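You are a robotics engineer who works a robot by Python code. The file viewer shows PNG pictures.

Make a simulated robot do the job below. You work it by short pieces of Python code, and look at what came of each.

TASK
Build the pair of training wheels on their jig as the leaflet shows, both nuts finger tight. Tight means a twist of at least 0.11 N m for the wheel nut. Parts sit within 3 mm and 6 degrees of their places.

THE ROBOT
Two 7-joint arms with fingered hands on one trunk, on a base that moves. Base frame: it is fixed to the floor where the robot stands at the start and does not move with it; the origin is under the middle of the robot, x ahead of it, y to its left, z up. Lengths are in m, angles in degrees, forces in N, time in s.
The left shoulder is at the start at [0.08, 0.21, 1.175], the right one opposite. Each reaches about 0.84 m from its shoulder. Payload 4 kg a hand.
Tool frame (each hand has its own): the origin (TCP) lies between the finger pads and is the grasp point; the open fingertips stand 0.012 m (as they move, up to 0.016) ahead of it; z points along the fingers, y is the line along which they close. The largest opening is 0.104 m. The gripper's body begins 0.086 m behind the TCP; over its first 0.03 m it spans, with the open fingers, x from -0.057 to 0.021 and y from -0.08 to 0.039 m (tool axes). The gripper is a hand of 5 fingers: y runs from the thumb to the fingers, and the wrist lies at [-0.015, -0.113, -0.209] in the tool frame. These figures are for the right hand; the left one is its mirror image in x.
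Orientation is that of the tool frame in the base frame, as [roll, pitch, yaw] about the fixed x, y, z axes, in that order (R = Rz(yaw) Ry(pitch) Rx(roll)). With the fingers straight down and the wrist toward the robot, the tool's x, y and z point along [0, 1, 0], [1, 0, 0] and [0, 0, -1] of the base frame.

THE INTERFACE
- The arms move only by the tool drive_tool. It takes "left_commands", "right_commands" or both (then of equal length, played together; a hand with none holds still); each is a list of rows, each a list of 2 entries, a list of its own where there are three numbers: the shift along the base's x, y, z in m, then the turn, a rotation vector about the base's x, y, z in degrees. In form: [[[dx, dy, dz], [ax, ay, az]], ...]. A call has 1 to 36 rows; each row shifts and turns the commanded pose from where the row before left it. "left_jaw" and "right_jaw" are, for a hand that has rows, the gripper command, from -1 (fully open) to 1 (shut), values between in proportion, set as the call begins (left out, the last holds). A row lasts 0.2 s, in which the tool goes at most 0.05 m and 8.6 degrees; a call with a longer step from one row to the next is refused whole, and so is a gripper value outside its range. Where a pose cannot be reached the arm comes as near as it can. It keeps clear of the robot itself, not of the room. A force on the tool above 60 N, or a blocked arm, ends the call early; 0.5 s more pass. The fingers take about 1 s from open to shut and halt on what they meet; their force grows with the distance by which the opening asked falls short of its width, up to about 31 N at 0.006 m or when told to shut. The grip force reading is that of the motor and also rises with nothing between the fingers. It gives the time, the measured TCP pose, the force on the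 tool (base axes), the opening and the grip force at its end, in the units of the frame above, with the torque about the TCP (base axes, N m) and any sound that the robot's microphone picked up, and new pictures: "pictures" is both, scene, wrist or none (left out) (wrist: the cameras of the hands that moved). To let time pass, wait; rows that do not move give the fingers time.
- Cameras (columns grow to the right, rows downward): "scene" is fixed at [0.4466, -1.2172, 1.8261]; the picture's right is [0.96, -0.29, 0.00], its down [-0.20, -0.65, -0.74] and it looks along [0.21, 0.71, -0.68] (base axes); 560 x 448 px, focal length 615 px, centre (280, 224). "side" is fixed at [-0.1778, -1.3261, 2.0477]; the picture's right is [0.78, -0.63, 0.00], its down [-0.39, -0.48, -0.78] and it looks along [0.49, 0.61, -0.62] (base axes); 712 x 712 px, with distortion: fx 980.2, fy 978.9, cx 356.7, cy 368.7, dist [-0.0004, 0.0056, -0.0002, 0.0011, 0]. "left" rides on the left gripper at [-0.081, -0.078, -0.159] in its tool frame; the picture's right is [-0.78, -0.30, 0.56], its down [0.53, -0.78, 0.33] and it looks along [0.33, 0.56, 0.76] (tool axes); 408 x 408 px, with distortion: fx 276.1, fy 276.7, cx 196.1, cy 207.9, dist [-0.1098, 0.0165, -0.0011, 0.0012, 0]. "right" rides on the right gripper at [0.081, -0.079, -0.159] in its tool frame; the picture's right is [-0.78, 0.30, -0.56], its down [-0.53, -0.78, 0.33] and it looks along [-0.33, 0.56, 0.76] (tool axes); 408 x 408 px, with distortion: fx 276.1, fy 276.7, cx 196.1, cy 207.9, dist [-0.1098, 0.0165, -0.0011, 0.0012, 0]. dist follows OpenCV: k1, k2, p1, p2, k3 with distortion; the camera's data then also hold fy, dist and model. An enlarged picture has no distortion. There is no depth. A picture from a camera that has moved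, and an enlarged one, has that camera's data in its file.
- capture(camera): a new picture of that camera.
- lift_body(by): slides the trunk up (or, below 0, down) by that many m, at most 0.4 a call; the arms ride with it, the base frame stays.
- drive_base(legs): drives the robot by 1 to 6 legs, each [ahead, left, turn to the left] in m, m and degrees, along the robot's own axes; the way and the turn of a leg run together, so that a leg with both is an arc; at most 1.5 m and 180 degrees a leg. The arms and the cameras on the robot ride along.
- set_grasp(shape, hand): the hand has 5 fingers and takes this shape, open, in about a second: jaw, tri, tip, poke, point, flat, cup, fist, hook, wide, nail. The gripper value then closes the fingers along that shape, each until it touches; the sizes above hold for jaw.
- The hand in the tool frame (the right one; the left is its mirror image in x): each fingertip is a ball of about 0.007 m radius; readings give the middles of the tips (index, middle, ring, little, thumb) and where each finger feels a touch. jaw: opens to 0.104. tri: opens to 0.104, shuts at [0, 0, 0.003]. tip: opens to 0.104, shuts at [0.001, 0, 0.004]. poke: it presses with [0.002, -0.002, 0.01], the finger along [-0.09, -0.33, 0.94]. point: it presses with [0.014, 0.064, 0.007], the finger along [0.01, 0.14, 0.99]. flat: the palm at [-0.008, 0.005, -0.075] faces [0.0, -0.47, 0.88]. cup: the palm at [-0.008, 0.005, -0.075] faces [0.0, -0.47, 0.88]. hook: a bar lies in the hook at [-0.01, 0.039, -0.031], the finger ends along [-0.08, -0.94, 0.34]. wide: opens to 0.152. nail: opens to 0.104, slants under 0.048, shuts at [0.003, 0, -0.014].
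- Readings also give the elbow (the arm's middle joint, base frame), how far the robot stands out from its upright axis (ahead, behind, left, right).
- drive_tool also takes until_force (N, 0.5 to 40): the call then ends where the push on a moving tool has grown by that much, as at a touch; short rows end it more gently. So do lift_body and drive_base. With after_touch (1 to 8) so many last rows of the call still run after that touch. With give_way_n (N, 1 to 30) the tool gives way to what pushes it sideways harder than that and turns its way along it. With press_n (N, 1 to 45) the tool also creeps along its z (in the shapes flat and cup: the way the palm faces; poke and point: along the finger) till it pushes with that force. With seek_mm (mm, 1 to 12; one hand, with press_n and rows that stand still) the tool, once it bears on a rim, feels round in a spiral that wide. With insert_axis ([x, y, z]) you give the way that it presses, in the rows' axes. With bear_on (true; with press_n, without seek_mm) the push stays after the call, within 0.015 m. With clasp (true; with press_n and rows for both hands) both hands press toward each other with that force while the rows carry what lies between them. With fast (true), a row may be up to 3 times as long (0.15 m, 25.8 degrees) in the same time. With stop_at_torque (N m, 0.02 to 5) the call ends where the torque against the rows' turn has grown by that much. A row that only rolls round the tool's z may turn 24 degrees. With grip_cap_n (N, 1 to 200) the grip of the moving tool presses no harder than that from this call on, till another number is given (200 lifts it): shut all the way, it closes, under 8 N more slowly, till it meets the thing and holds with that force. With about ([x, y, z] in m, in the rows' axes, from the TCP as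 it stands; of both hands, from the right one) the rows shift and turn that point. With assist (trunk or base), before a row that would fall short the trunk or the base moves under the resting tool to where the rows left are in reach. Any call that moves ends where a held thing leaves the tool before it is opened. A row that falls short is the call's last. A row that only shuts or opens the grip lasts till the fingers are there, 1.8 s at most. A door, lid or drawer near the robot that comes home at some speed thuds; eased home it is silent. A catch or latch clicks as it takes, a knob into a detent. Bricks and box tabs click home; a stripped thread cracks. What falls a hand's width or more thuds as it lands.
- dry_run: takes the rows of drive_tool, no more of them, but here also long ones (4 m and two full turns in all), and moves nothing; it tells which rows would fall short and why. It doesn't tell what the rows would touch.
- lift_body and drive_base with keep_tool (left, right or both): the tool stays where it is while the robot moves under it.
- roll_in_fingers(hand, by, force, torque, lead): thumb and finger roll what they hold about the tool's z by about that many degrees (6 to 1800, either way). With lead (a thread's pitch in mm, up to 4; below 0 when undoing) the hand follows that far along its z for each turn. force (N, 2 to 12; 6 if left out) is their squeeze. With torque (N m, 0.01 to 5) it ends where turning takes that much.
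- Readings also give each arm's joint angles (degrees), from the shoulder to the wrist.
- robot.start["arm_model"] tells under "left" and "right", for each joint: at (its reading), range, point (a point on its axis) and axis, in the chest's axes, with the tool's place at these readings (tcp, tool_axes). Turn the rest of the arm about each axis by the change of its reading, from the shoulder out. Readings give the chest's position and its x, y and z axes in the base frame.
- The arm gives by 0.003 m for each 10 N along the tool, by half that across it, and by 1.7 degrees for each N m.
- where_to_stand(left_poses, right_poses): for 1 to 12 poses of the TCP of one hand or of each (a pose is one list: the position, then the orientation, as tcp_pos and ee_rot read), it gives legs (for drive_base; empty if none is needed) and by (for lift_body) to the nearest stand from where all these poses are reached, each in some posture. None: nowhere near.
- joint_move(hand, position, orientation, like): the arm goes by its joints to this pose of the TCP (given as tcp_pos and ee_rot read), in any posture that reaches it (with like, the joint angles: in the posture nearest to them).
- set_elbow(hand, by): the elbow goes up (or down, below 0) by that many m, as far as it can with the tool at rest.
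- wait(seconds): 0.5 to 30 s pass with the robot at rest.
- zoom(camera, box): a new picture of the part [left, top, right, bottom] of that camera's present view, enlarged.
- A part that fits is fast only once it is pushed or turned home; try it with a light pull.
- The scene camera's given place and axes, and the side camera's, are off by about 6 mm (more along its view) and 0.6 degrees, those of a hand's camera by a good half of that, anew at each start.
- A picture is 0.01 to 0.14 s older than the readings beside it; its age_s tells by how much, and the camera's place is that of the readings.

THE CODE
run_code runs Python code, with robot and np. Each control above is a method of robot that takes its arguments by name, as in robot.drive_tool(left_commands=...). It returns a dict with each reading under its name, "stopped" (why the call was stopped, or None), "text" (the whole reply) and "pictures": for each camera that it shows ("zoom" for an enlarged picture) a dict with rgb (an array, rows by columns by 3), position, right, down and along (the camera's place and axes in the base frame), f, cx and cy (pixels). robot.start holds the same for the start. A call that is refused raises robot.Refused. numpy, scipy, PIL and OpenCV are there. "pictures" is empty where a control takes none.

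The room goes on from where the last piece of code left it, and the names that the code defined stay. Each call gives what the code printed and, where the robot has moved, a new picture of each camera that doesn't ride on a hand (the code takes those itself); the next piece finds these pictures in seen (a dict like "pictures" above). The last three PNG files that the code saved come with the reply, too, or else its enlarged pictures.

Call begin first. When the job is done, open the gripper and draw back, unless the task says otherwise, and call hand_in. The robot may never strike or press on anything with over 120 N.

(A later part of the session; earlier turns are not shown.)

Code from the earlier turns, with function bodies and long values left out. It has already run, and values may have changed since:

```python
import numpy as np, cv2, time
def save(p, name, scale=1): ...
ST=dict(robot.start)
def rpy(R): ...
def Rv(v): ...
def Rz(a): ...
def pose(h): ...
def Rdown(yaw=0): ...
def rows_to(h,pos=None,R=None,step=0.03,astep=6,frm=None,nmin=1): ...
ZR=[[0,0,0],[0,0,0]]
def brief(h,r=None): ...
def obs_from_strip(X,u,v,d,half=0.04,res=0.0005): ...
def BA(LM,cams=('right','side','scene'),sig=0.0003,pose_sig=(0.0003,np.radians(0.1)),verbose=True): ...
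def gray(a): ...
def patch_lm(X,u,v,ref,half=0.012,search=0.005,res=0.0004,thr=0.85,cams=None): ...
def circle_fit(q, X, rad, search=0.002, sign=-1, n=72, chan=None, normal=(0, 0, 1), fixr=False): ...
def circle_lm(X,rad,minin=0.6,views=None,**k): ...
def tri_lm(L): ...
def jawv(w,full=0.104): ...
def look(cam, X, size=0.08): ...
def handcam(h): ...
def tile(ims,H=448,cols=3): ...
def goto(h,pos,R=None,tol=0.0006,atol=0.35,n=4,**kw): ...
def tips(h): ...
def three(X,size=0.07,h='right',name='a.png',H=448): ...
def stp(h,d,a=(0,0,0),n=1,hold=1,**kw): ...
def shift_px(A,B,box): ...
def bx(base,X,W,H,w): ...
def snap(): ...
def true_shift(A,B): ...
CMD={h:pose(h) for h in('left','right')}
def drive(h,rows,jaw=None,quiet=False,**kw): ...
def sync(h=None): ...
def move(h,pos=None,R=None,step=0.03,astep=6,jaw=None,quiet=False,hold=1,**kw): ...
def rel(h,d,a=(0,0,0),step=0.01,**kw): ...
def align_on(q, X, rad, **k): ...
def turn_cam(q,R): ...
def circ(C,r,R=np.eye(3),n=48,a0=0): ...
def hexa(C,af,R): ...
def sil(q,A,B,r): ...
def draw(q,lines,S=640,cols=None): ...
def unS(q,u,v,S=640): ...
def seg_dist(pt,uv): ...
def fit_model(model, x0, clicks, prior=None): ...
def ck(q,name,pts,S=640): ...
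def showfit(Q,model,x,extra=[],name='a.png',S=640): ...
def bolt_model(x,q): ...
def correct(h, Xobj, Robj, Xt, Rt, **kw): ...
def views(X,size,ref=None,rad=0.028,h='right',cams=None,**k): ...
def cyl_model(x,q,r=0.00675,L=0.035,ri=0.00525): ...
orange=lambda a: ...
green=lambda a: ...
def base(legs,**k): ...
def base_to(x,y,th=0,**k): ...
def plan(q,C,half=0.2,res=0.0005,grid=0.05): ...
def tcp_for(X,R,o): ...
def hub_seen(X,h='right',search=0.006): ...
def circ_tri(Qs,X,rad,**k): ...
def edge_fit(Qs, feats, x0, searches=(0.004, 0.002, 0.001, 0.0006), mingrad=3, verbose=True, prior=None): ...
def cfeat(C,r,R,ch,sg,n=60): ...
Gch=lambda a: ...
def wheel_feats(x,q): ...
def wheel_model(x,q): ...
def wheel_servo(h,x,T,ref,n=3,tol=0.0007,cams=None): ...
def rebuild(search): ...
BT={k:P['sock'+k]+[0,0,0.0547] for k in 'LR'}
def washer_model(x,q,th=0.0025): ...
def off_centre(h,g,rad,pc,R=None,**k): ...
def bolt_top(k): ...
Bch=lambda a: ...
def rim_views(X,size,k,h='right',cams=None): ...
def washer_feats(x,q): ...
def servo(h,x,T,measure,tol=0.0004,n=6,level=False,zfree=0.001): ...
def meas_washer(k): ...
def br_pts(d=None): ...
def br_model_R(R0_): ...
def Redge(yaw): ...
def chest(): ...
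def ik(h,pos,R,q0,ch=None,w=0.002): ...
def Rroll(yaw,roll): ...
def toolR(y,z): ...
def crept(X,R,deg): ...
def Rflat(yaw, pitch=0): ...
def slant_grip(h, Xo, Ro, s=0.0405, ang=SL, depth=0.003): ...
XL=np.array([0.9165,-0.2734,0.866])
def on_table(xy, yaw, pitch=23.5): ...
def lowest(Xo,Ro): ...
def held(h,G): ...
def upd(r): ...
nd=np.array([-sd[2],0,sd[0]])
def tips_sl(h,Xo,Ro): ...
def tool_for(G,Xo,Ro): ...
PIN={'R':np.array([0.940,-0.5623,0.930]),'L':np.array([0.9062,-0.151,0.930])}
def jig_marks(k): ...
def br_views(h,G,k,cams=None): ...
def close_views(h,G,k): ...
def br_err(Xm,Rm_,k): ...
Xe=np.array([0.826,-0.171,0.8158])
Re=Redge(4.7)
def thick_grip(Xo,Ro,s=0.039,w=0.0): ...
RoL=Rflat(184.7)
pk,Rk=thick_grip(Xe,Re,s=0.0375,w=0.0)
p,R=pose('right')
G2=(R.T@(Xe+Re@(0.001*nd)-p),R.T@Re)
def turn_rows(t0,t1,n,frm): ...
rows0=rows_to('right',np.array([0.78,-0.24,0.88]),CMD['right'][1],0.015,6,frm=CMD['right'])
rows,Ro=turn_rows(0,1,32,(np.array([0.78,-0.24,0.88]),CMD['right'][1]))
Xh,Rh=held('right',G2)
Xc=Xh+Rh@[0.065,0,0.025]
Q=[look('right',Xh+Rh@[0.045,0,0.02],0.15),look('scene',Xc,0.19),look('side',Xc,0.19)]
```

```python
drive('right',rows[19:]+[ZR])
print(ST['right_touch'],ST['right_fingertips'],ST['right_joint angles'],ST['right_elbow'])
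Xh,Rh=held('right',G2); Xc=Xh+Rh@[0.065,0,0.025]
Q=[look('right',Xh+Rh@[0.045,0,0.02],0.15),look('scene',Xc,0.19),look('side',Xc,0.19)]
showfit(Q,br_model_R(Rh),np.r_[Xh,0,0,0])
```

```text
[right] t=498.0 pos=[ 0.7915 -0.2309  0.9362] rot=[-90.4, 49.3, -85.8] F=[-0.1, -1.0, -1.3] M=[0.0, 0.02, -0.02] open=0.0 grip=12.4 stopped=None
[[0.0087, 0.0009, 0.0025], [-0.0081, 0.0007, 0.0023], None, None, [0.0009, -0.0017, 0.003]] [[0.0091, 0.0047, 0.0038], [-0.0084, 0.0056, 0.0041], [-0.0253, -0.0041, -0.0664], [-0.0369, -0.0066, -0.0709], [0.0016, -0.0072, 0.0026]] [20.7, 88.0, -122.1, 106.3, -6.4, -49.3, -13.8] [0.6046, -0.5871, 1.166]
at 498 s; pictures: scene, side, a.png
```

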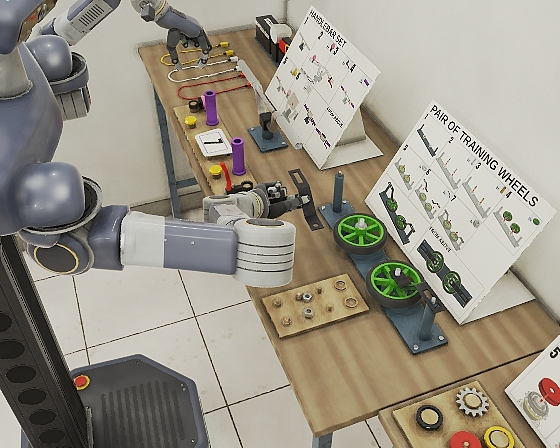

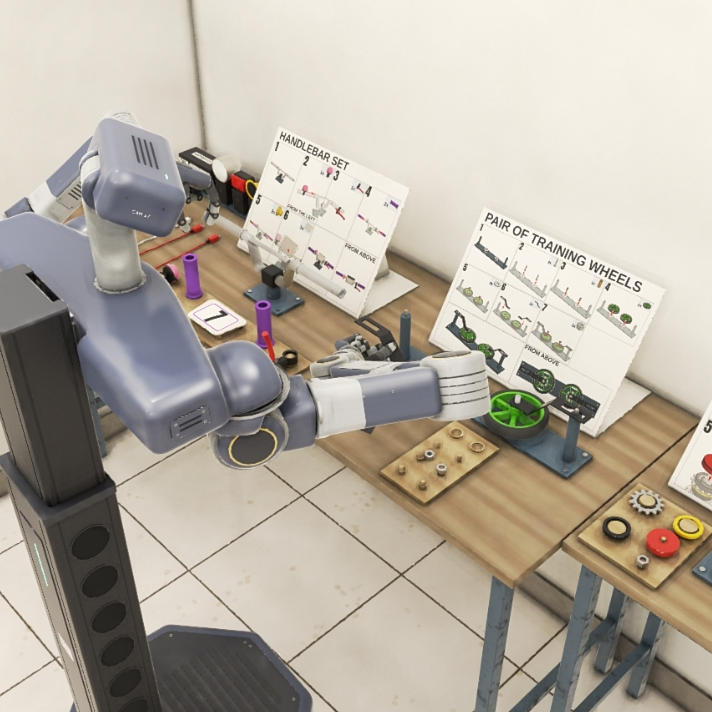

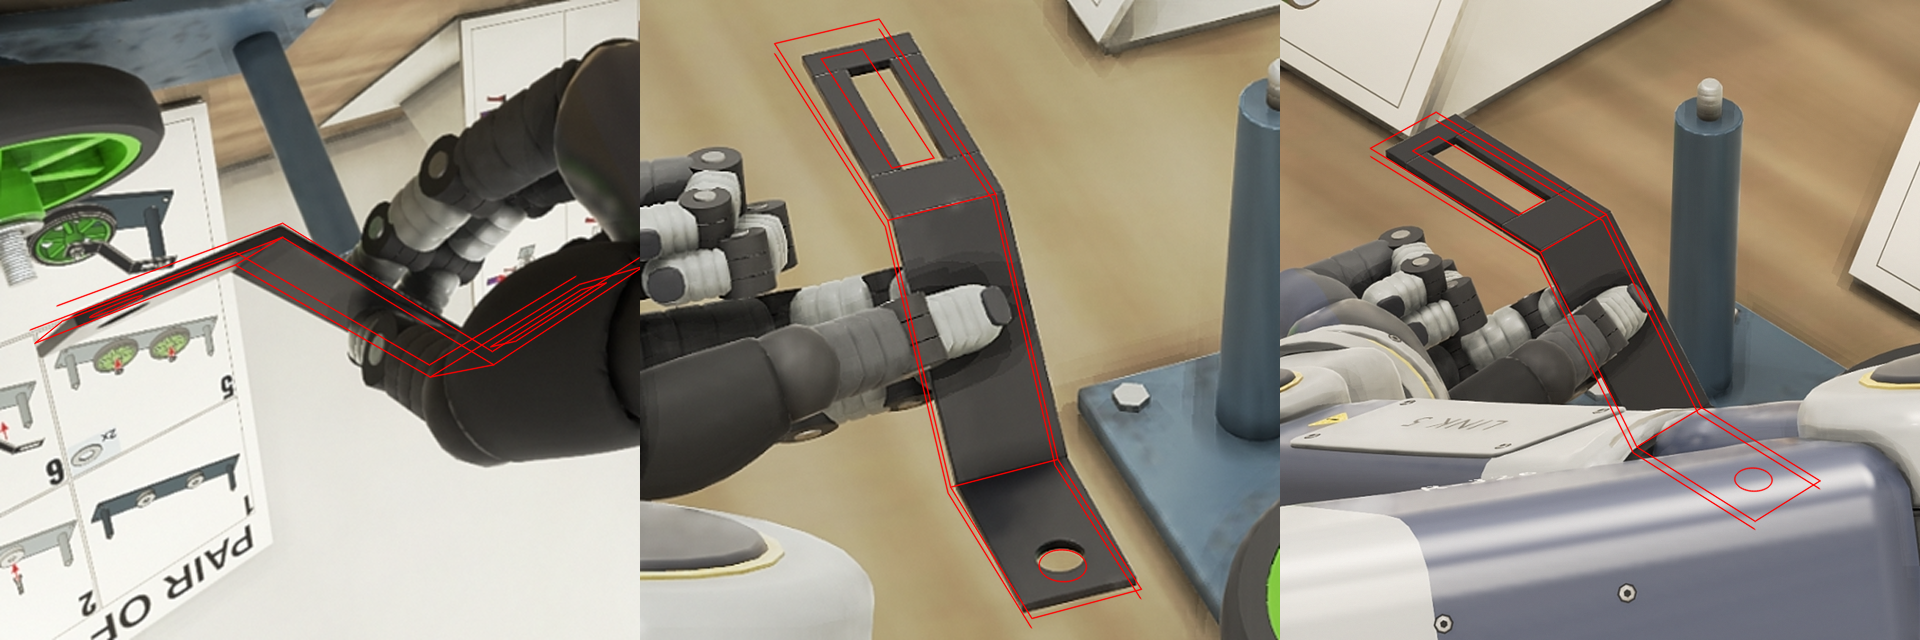

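```python
cl=ck(Q[1],'hc*',[(1060-640,556)]*2)+ck(Q[1],'t+*',[(1024-640,605),(958-640,484),(891-640,219),(802-640,57)])+ck(Q[1],'t-*',[(1138-640,578),(1065-640,457),(1001-640,191),(909-640,33)])
cl+=ck(Q[2],'t+*',[(1386-1280,151),(1541-1280,251)])+ck(Q[2],'t-*',[(1454-1280,114),(1611-1280,213)])
cl+=ck(Q[0],'hc*',[(123,316)])+ck(Q[0],'t+*',[(72,322),(281,240)])+ck(Q[0],'t-*',[(41,349),(238,266)])
m=br_model_R(Rh); x=fit_model(m,np.r_[Xh,0,0,0],cl); print(x); showfit(Q,m,x,name='b.png')
Xm,Rm_=x[:3],Rv(x[3:6])@Rh
p,R=pose('right'); G2=(R.T@(Xm-p),R.T@Rm_); print(tips_sl('right',Xm,Rm_))
p2,R2_=tool_for(G2,XL+[0,0,0.034],RoL)
rR=rows_to('right',p2,R2_,0.02,4,frm=CMD['right'],nmin=8); rL=rows_to('left',np.array([0.83,-0.05,1.07]),Rdown(-45),0.045,8,frm=CMD['left'],nmin=8)
print(len(rR),len(rL),p2,rpy(R2_))
n=max(len(rR),len(rL))+1; rR+=[ZR]*(n-len(rR)); rL+=[ZR]*(n-len(rL))
print(robot.dry_run(right_commands=rR,left_commands=rL)['text'])
```

```text
rms mm 0.728 max 2.0
[ 0.7993 -0.2907  0.9101 -3.3261 -3.0282 -4.3135]
[[28.9  2.8 -3.1]
 [46.5  2.7 -2.9]
 [35.7  3.   9.3]]
8 8 [ 0.9055 -0.2161  0.9304] [-94.5661  53.2602 -84.5166]
every row is in reach
left fingertips at the last pose, as now bent (base frame): [[0.842, -0.075, 1.066], [0.854, -0.063, 1.066], [0.843, -0.028, 1.126], [0.851, -0.019, 1.132], [0.813, -0.033, 1.067]]
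right fingertips at the last pose, as now bent (base frame): [[0.91, -0.216, 0.919], [0.909, -0.205, 0.932], [0.841, -0.214, 0.955], [0.835, -0.21, 0.966], [0.91, -0.221, 0.933]]
at 498 s; pictures: scene, side, b.png
```

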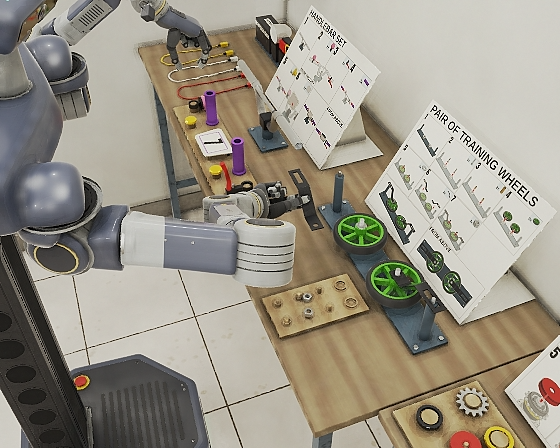

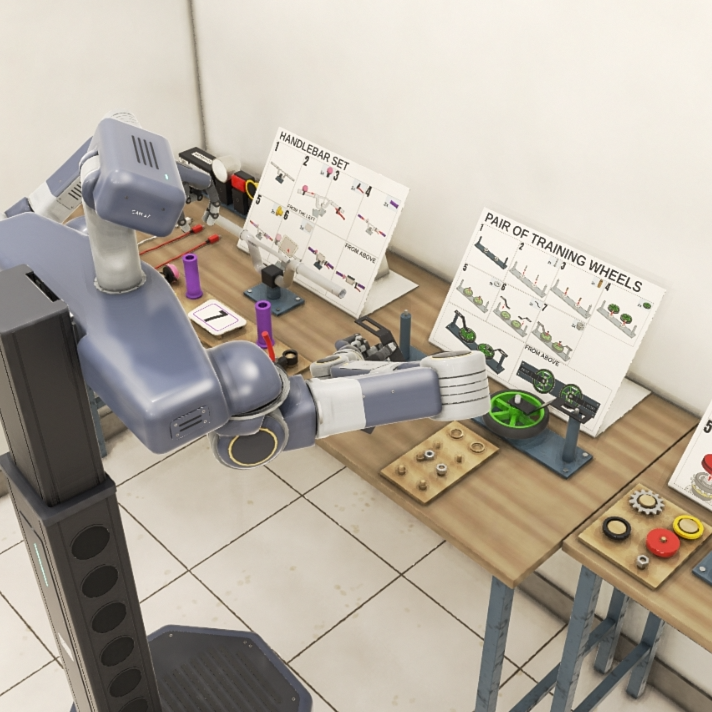

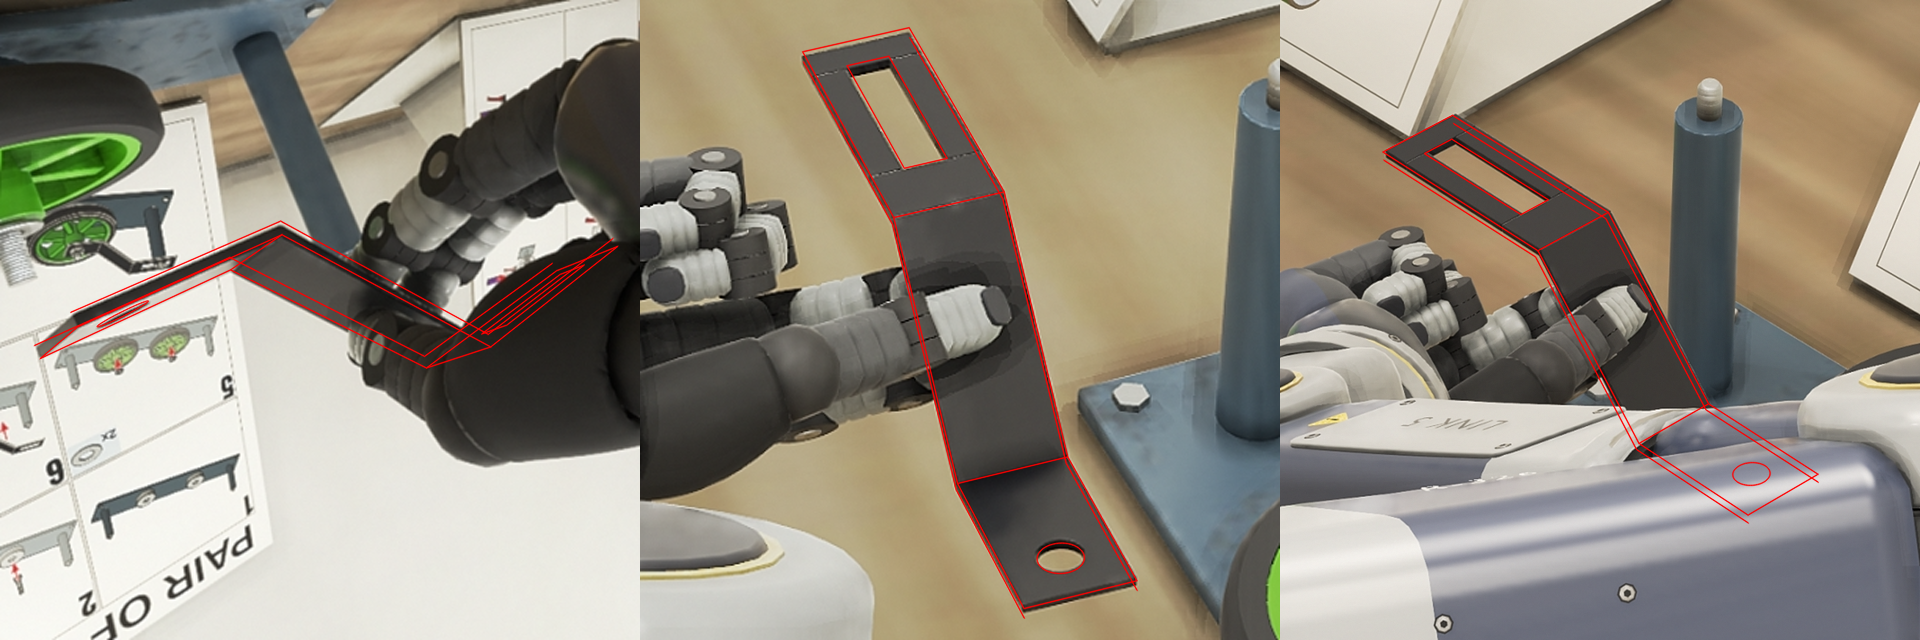

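```python
upd(robot.drive_tool(right_commands=rR,left_commands=rL)); sync(); brief('right'); brief('left')
print(ST['right_touch'],ST['right_fingertips'],ST['right_joint angles'],ST['right_elbow'])
Xh,Rh=held('right',G2); Xc=Xh+Rh@[0.07,0,0.015]
Q=[look('right',Xh+Rh@[0.02,0,-0.005],0.11),look('scene',Xc,0.17),look('side',Xc,0.19),look('left',Xc,0.19)]
showfit(Q[:2],br_model_R(Rh),np.r_[Xh,0,0,0],extra=jig_marks('L'),name='a.png'); showfit(Q[2:],br_model_R(Rh),np.r_[Xh,0,0,0],extra=jig_marks('L'),name='b.png')
```

```text
[right] t=500.3 pos=[ 0.9066 -0.2167  0.9286] rot=[-94.9, 53.4, -84.9] F=[0.1, -0.3, -1.3] M=[0.0, 0.02, -0.02] open=0.0005 grip=11.9 stopped=None
[left] t=500.3 pos=[ 0.8296 -0.0518  1.0689] rot=[179.9, -0.1, 44.9] F=[0.4, 0.3, 0.1] M=[0.0, 0.01, -0.02] open=0.0339 grip=0.1 stopped=None
[[0.0096, 0.0009, 0.0037], [-0.0091, 0.0012, 0.0028], None, None, [0.0013, -0.0017, 0.0025]] [[0.009, 0.0057, 0.004], [-0.0087, 0.0055, 0.0023], [-0.0253, -0.0041, -0.0664], [-0.0369, -0.0066, -0.0709], [0.0016, -0.0072, 0.0026]] [18.3, 85.9, -117.4, 79.8, -7.3, -19.8, -11.6] [0.6078, -0.5768, 1.1625]
at 500 s; pictures: scene, side, a.png, b.png
```

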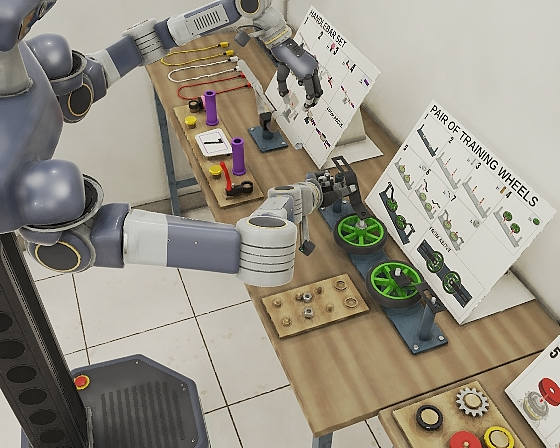

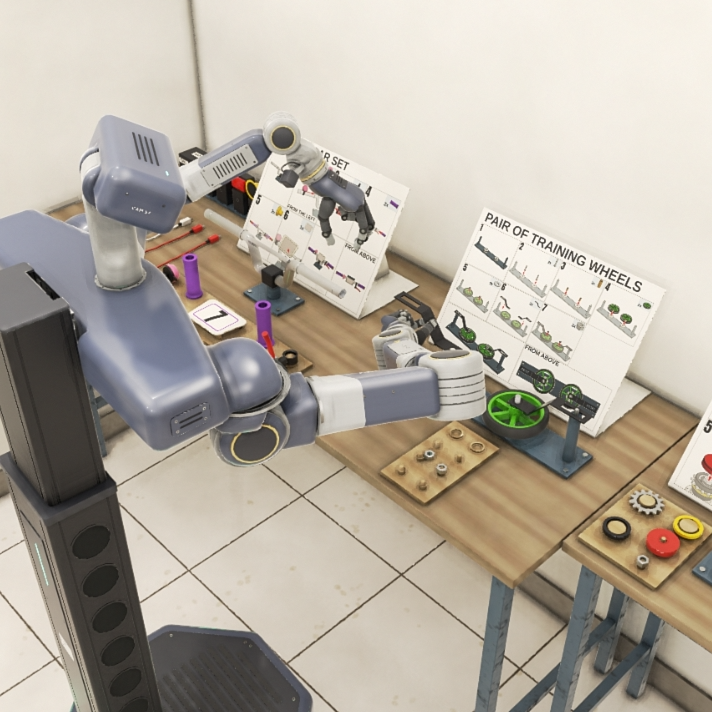

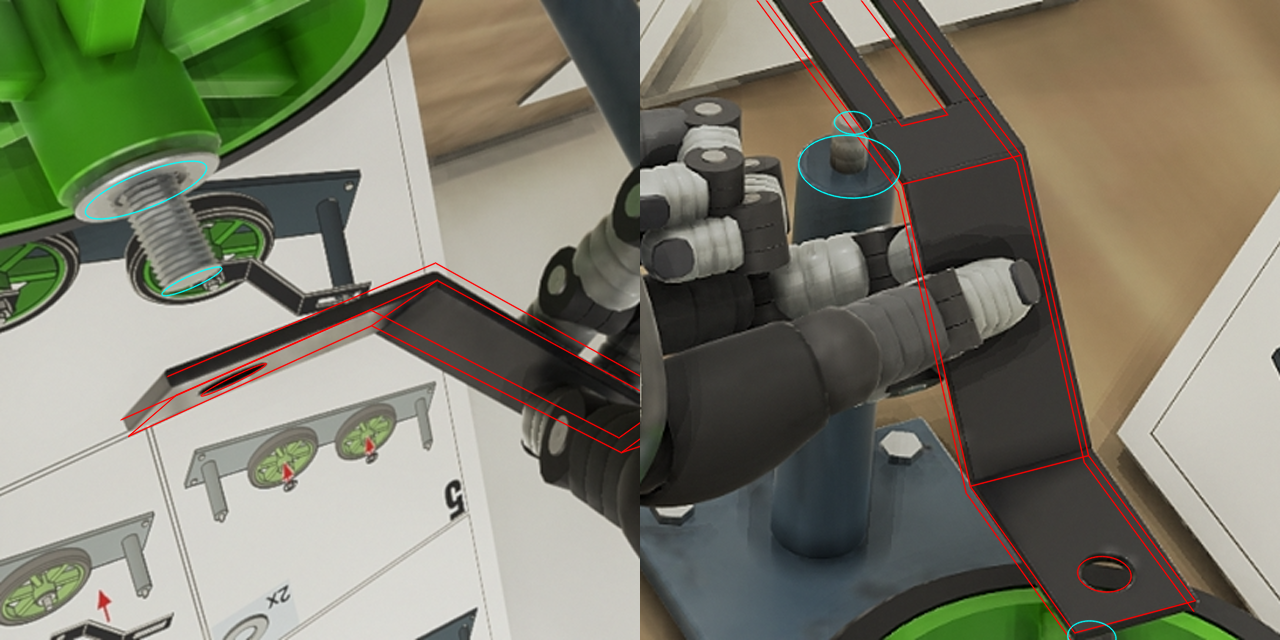

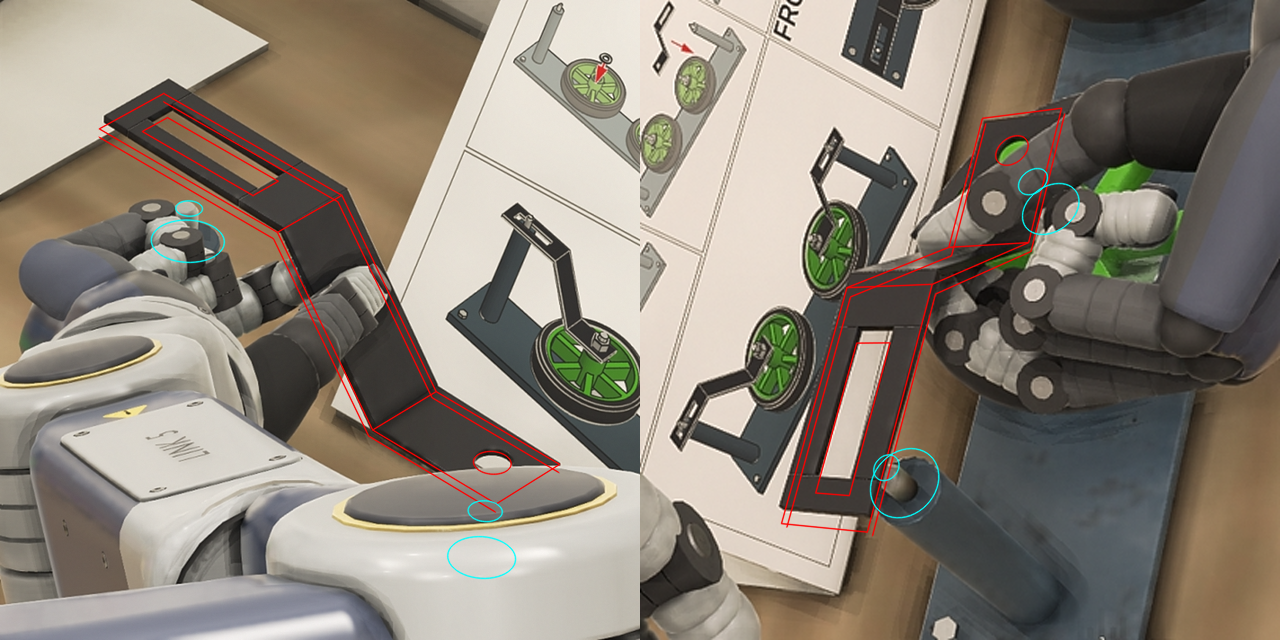

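```python
cl=ck(Q[0],'hc*',[(232,381)]*2)+ck(Q[0],'t+*',[(171,385),(435,284)])+ck(Q[0],'t-*',[(129,431),(378,333)])+ck(Q[0],'b+*',[(163,370),(435,270)])
cl+=ck(Q[1],'hc*',[(1106-640,571)]*2)+ck(Q[1],'t+*',[(974-640,483),(908-640,178)])+ck(Q[1],'t-*',[(1196-640,598),(1092-640,455),(1024-640,149)])
cl+=ck(Q[2],'hc*',[(492,461)])+ck(Q[2],'t+*',[(104,116),(280,226),(372,429)])+ck(Q[2],'t-*',[(169,80),(347,186),(438,389)])
cl+=ck(Q[3],'t+*',[(869-640,514),(937-640,269)])+ck(Q[3],'t-*',[(780-640,506),(853-640,272),(983-640,118)])+ck(Q[3],'slot*',[(858-640,328),(892-640,327),(850-640,480),(816-640,478)])
m=br_model_R(Rh); x=fit_model(m,np.r_[Xh,0,0,0],cl); print(x)
showfit(Q[:2],m,x,extra=jig_marks('L'),name='a.png'); showfit(Q[2:],m,x,extra=jig_marks('L'),name='b.png')
Xm,Rm_=x[:3],Rv(x[3:6])@Rh; br_err(Xm,Rm_,'L'); print(tips_sl('right',Xm,Rm_))
```

```text
rms mm 0.62 max 1.52
[ 0.9176 -0.274   0.898   2.8245 -1.2831  0.5546]
hole-bolt [ 1.1 -0.6 16.2] pin in bracket [125.   -0.3  25.8] N [-0.018 -0.051  0.999]
[[27.8  1.9 -6.6]
 [45.5  3.3 -5.9]
 [35.   1.9  6.5]]
at 500 s; pictures: a.png, b.png
```

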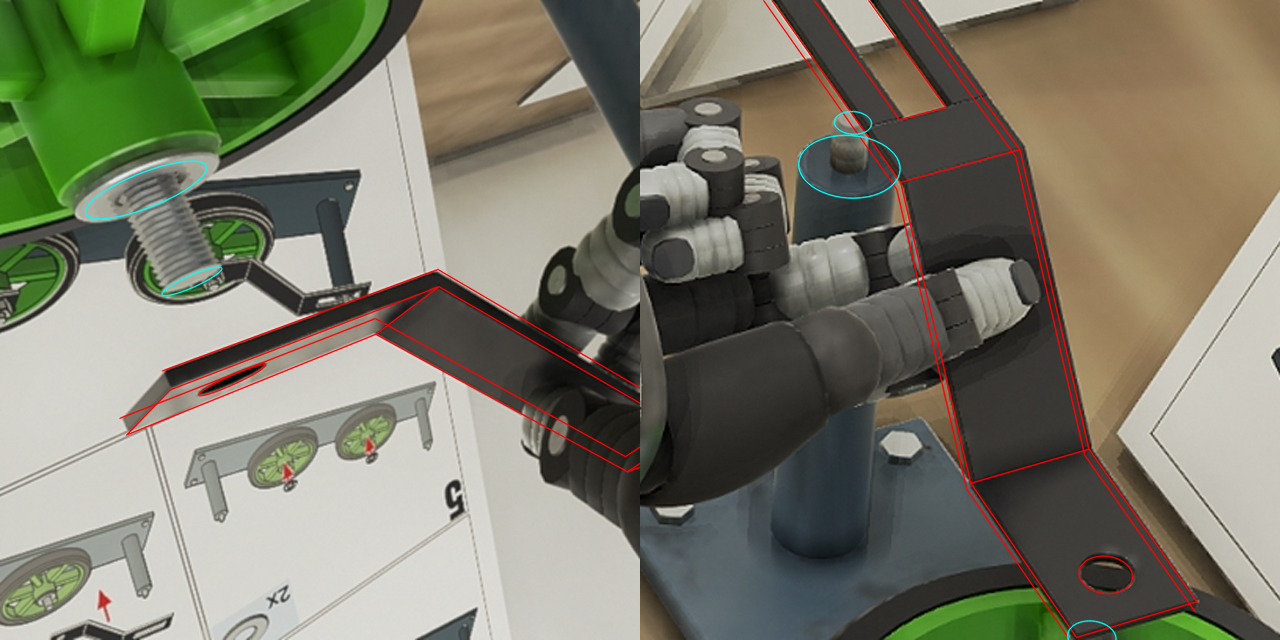

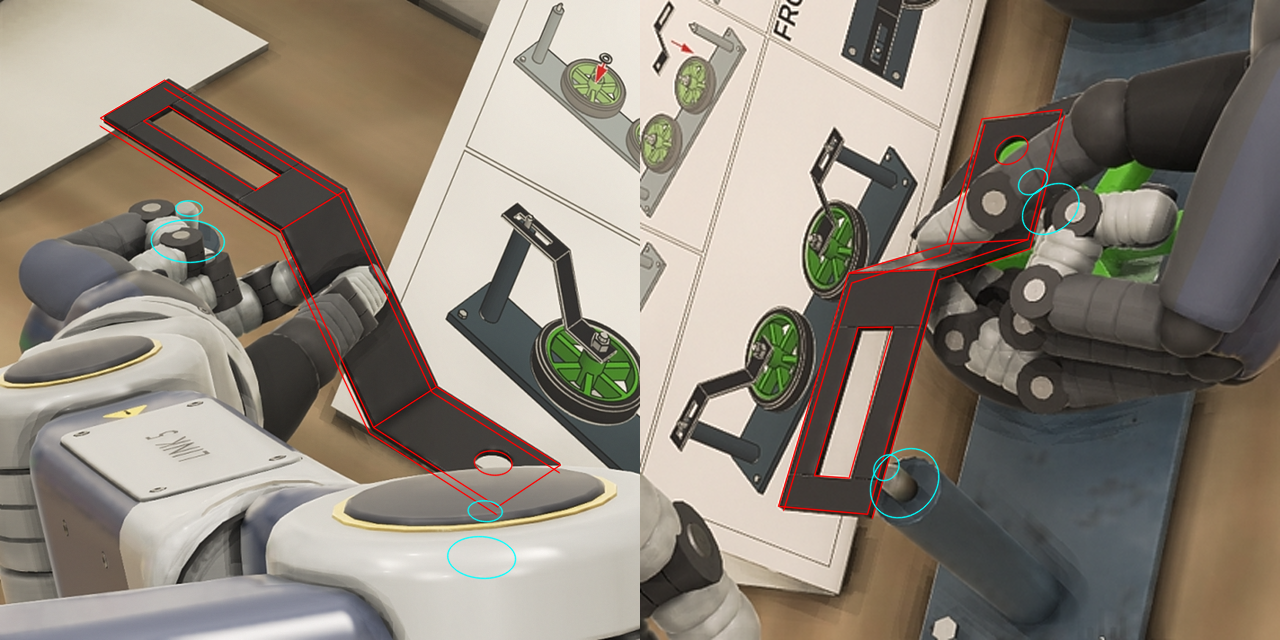

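```python
RoT=Rflat(184.8,-2.0)
correct('right',Xm,Rm_,[BT['L'][0],BT['L'][1],0.8865],RoT,step=0.005)
Xp,Rp=np.array([BT['L'][0],BT['L'][1],0.8865]),RoT
def cv_left(Xh,Rh):
    m=br_model_R(Rh); x=np.r_[Xh,0,0,0]
    A=[look(c,(Xh+BT['L'])/2+[0,0.008,0],s) for c,s in (('right',0.06),('scene',0.06),('left',0.06))]
    B=[look(c,PIN['L']+[0,-0.005,0.005],0.09) for c in ('scene','side','left')]
    showfit(A,m,x,extra=jig_marks('L'),name='a.png'); showfit(B,m,x,extra=jig_marks('L'),name='b.png'); return A,B
A,B=cv_left(Xp,Rp); print(ST['right_fingertips'])
```

```text
[right] t=501.4 pos=[ 0.9066 -0.2143  0.9166] rot=[-96.4, 52.8, -86.1] F=[0.4, 0.4, -1.0] M=[0.01, 0.04, 0.01] open=0.0004 grip=12.0 stopped=None
[[0.0098, 0.0064, 0.0035], [-0.0087, 0.0055, 0.0023], [-0.0253, -0.0041, -0.0664], [-0.0369, -0.0066, -0.0709], [0.0016, -0.0072, 0.0026]]
at 501 s; pictures: scene, side, a.png, b.png
```

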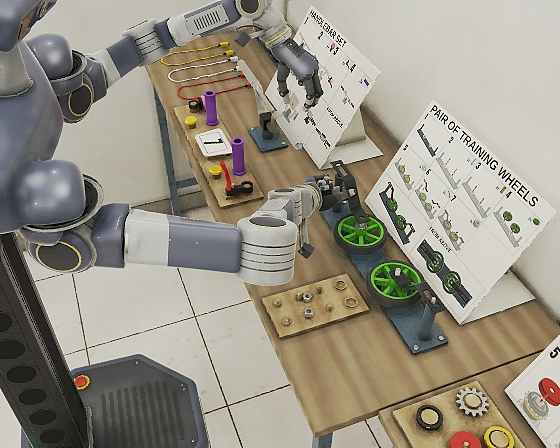

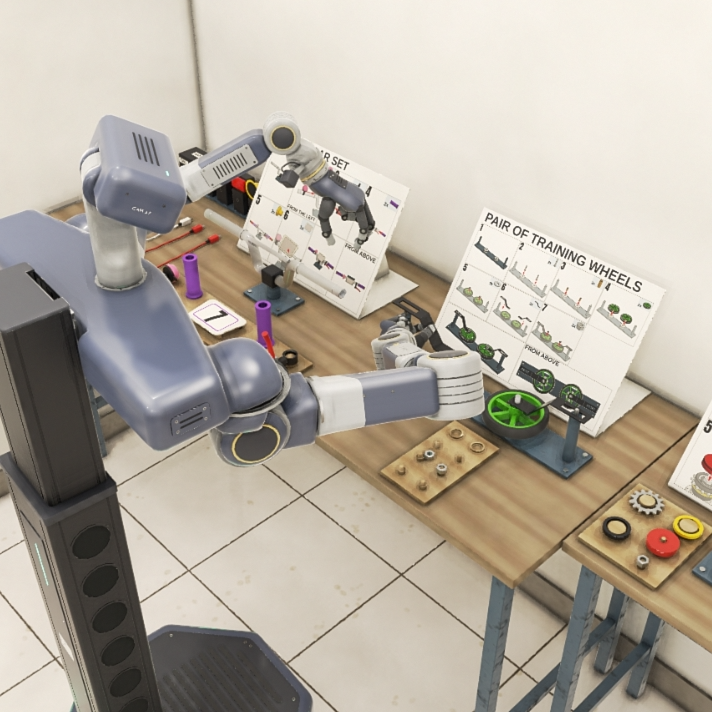

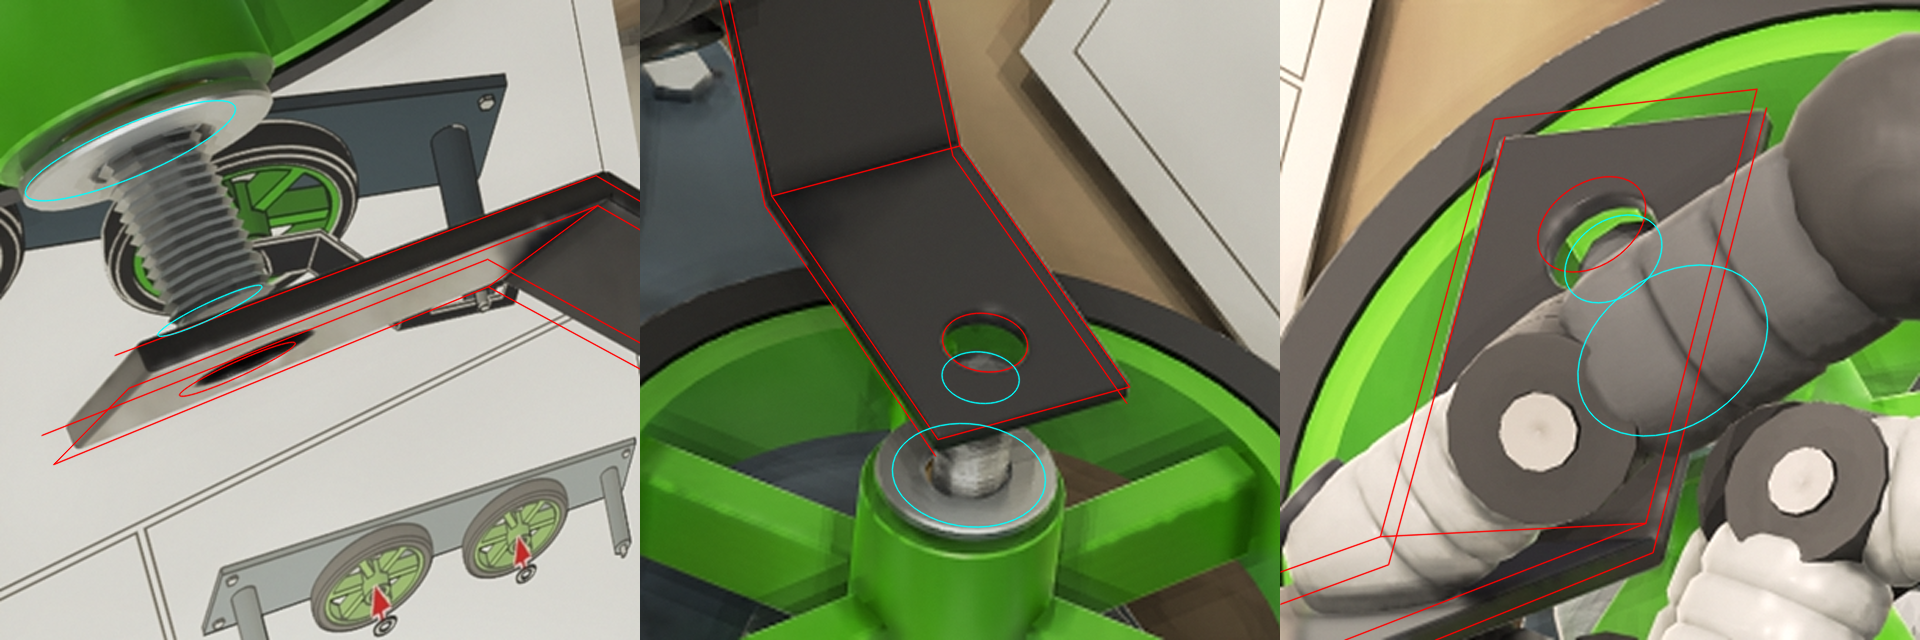

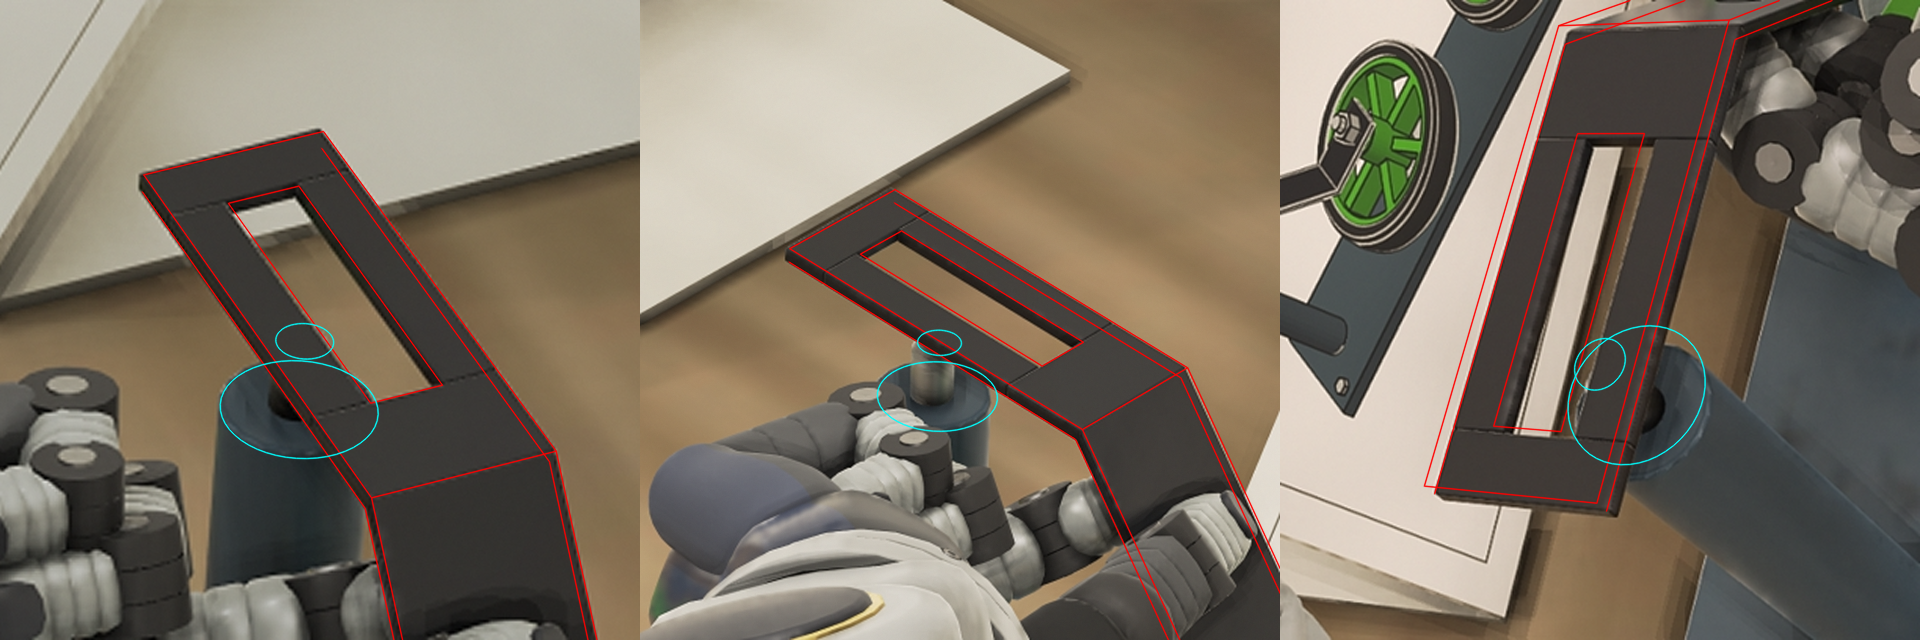

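```python
p0=CMD['right'][0].copy()
drive('right',[[[-0.0001,-0.0004,-0.001],[0,0,0]]]*2+[[[0,0,-0.001],[0,0,0]]]*6,until_force=2.0)
Xp=Xp+pose('right')[0]-p0
A,B=cv_left(Xp,Rp); print(ST['right_fingertips'],Xp)
```

```text
[right] t=503.4 pos=[ 0.9057 -0.2148  0.9084] rot=[-96.4, 52.8, -86.1] F=[0.0, 0.5, -1.5] M=[-0.03, 0.02, 0.03] open=0.0 grip=11.9 stopped=None
[[0.0096, 0.0053, 0.0045], [-0.0087, 0.0055, 0.004], [-0.0253, -0.0041, -0.0664], [-0.0369, -0.0066, -0.0709], [0.0009, -0.0066, 0.0018]] [ 0.9157 -0.273   0.8785]
at 503 s; pictures: scene, side, a.png, b.png
```

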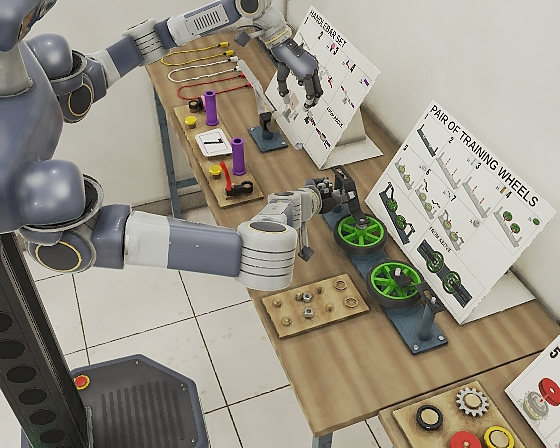

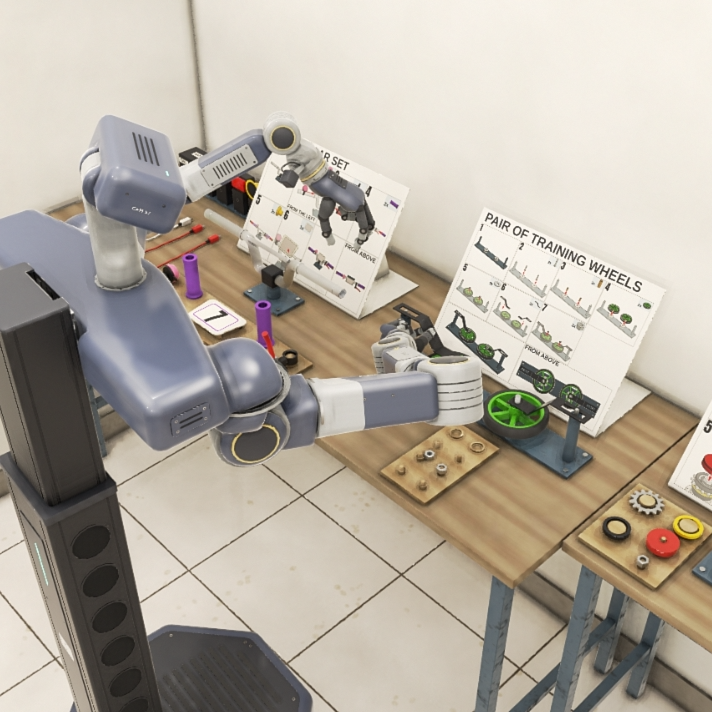

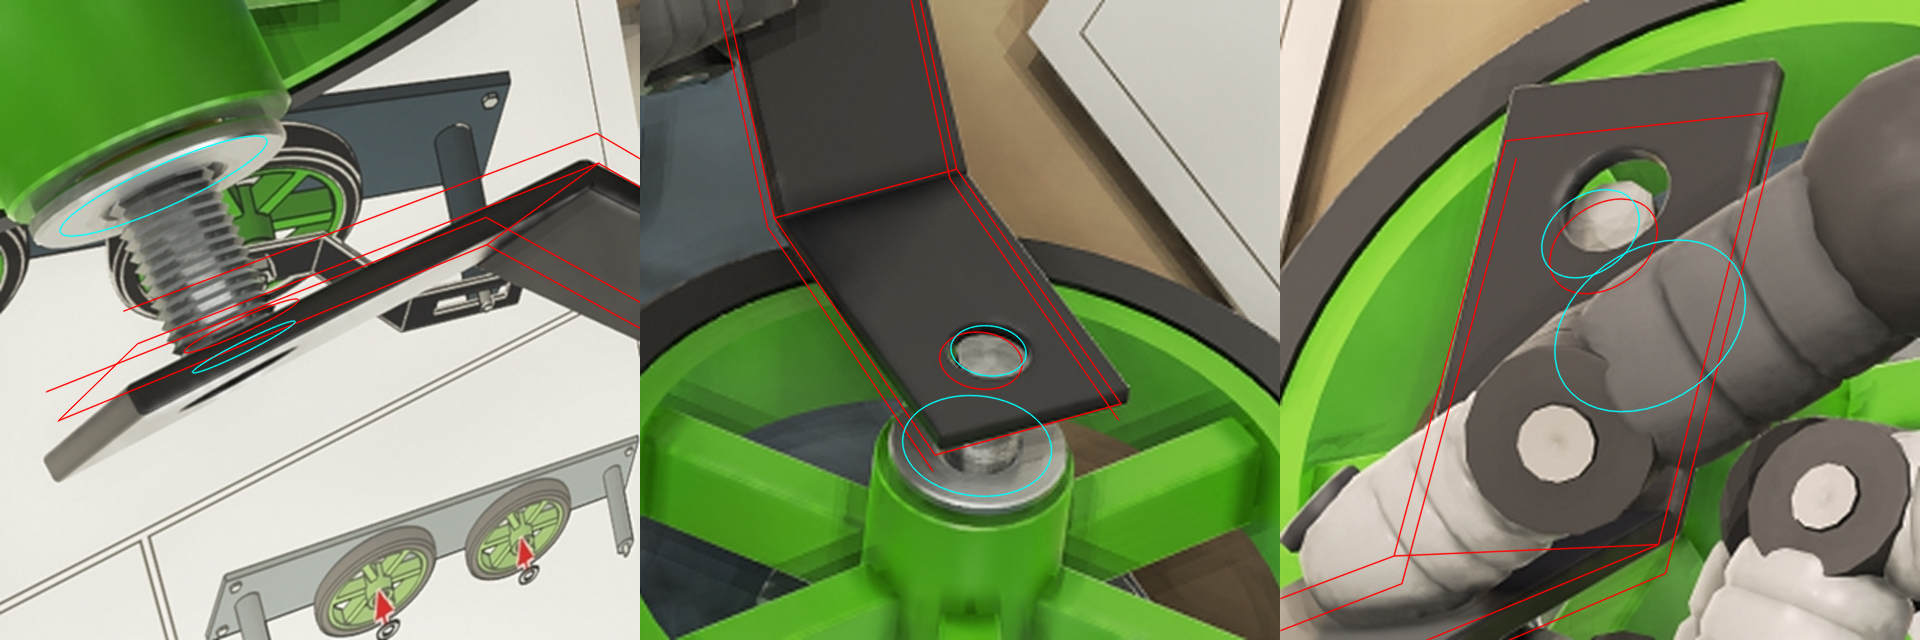

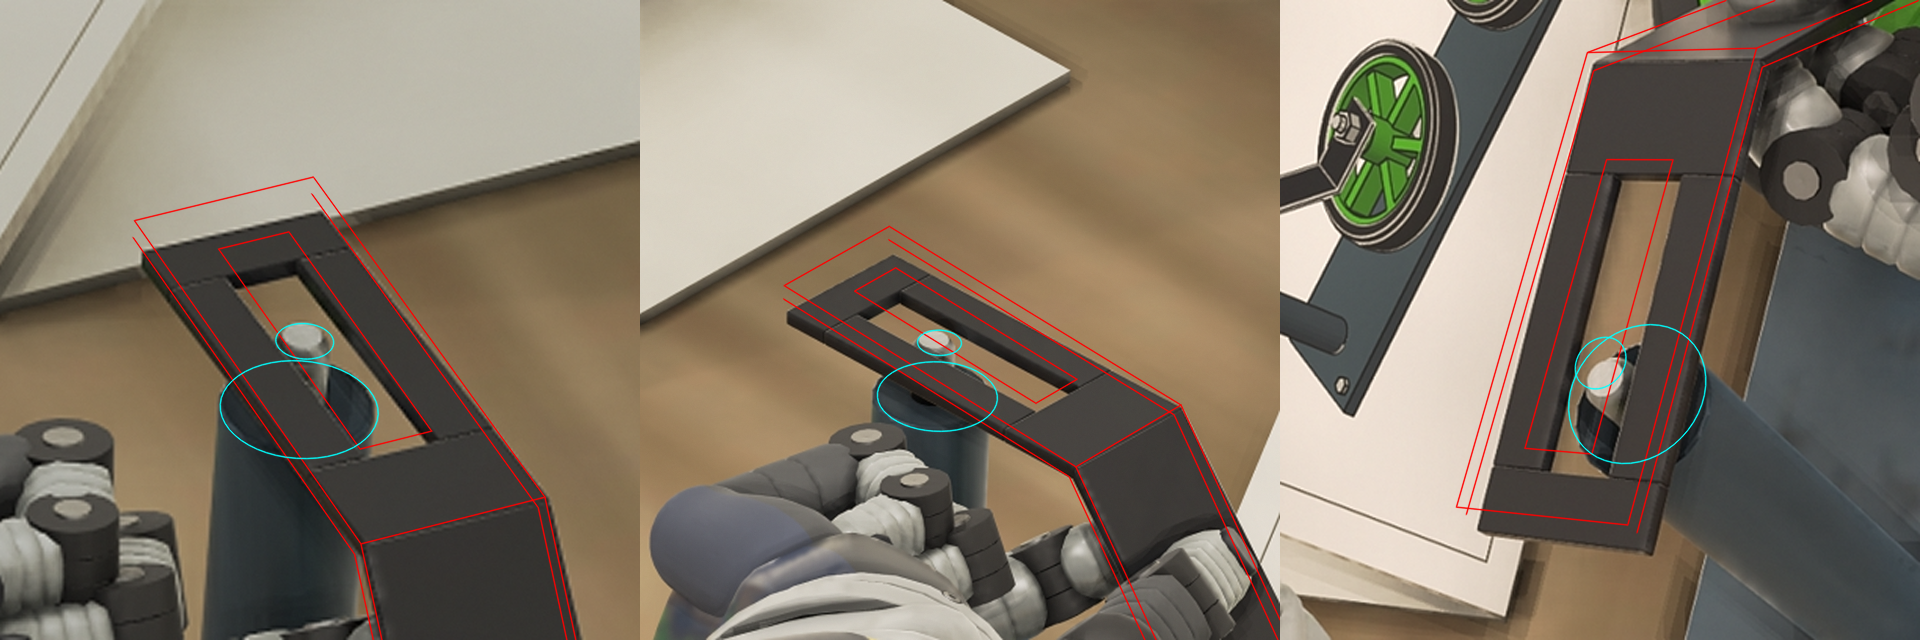

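```python
cl=ck(A[0],'hc*',[(238,380)]*2)+ck(A[0],'t+*',[(141,415),(596,188)])+ck(A[0],'t-*',[(57,481)])+ck(A[0],'b+*',[(126,386),(584,160)])
cl+=ck(A[1],'hc*',[(990-640,350)]*2)+ck(A[1],'t+*',[(942-640,440),(779-640,222)])+ck(A[1],'t-*',[(1129-640,387),(965-640,171)])
cl+=ck(A[2],'hc*',[(1618-1280,198)]*2)+ck(A[2],'t+*',[(1773-1280,62)])+ck(A[2],'t-*',[(1513-1280,88)])
cl+=ck(B[0],'t+*',[(143,253),(365,543)])+ck(B[0],'t-*',[(321,211),(546,497)])+ck(B[1],'t+*',[(787-640,313),(1080-640,466)])+ck(B[1],'t-*',[(894-640,256),(1184-640,405)])
m=br_model_R(Rp); x=fit_model(m,np.r_[Xp,0,0,0],cl); print(x)
Xm,Rm_=x[:3],Rv(x[3:6])@Rp; br_err(Xm,Rm_,'L')
A2=[look(c,BT['L']-[0,0,0.004],s) for c,s in (('right',0.035),('scene',0.035),('left',0.035))]
showfit(A2,m,x,extra=jig_marks('L'),name='a.png')
save(np.hstack([draw(q,[]) for q in A2]),'b.png')
```

```text
rms mm 0.485 max 1.57
[ 0.915  -0.276   0.8829 -4.467   0.8093 -0.7924]
hole-bolt [-1.5 -2.6  1.1] pin in bracket [123.2   1.1  52.3] N [0.017 0.043 0.999]
at 503 s; pictures: a.png, b.png
```

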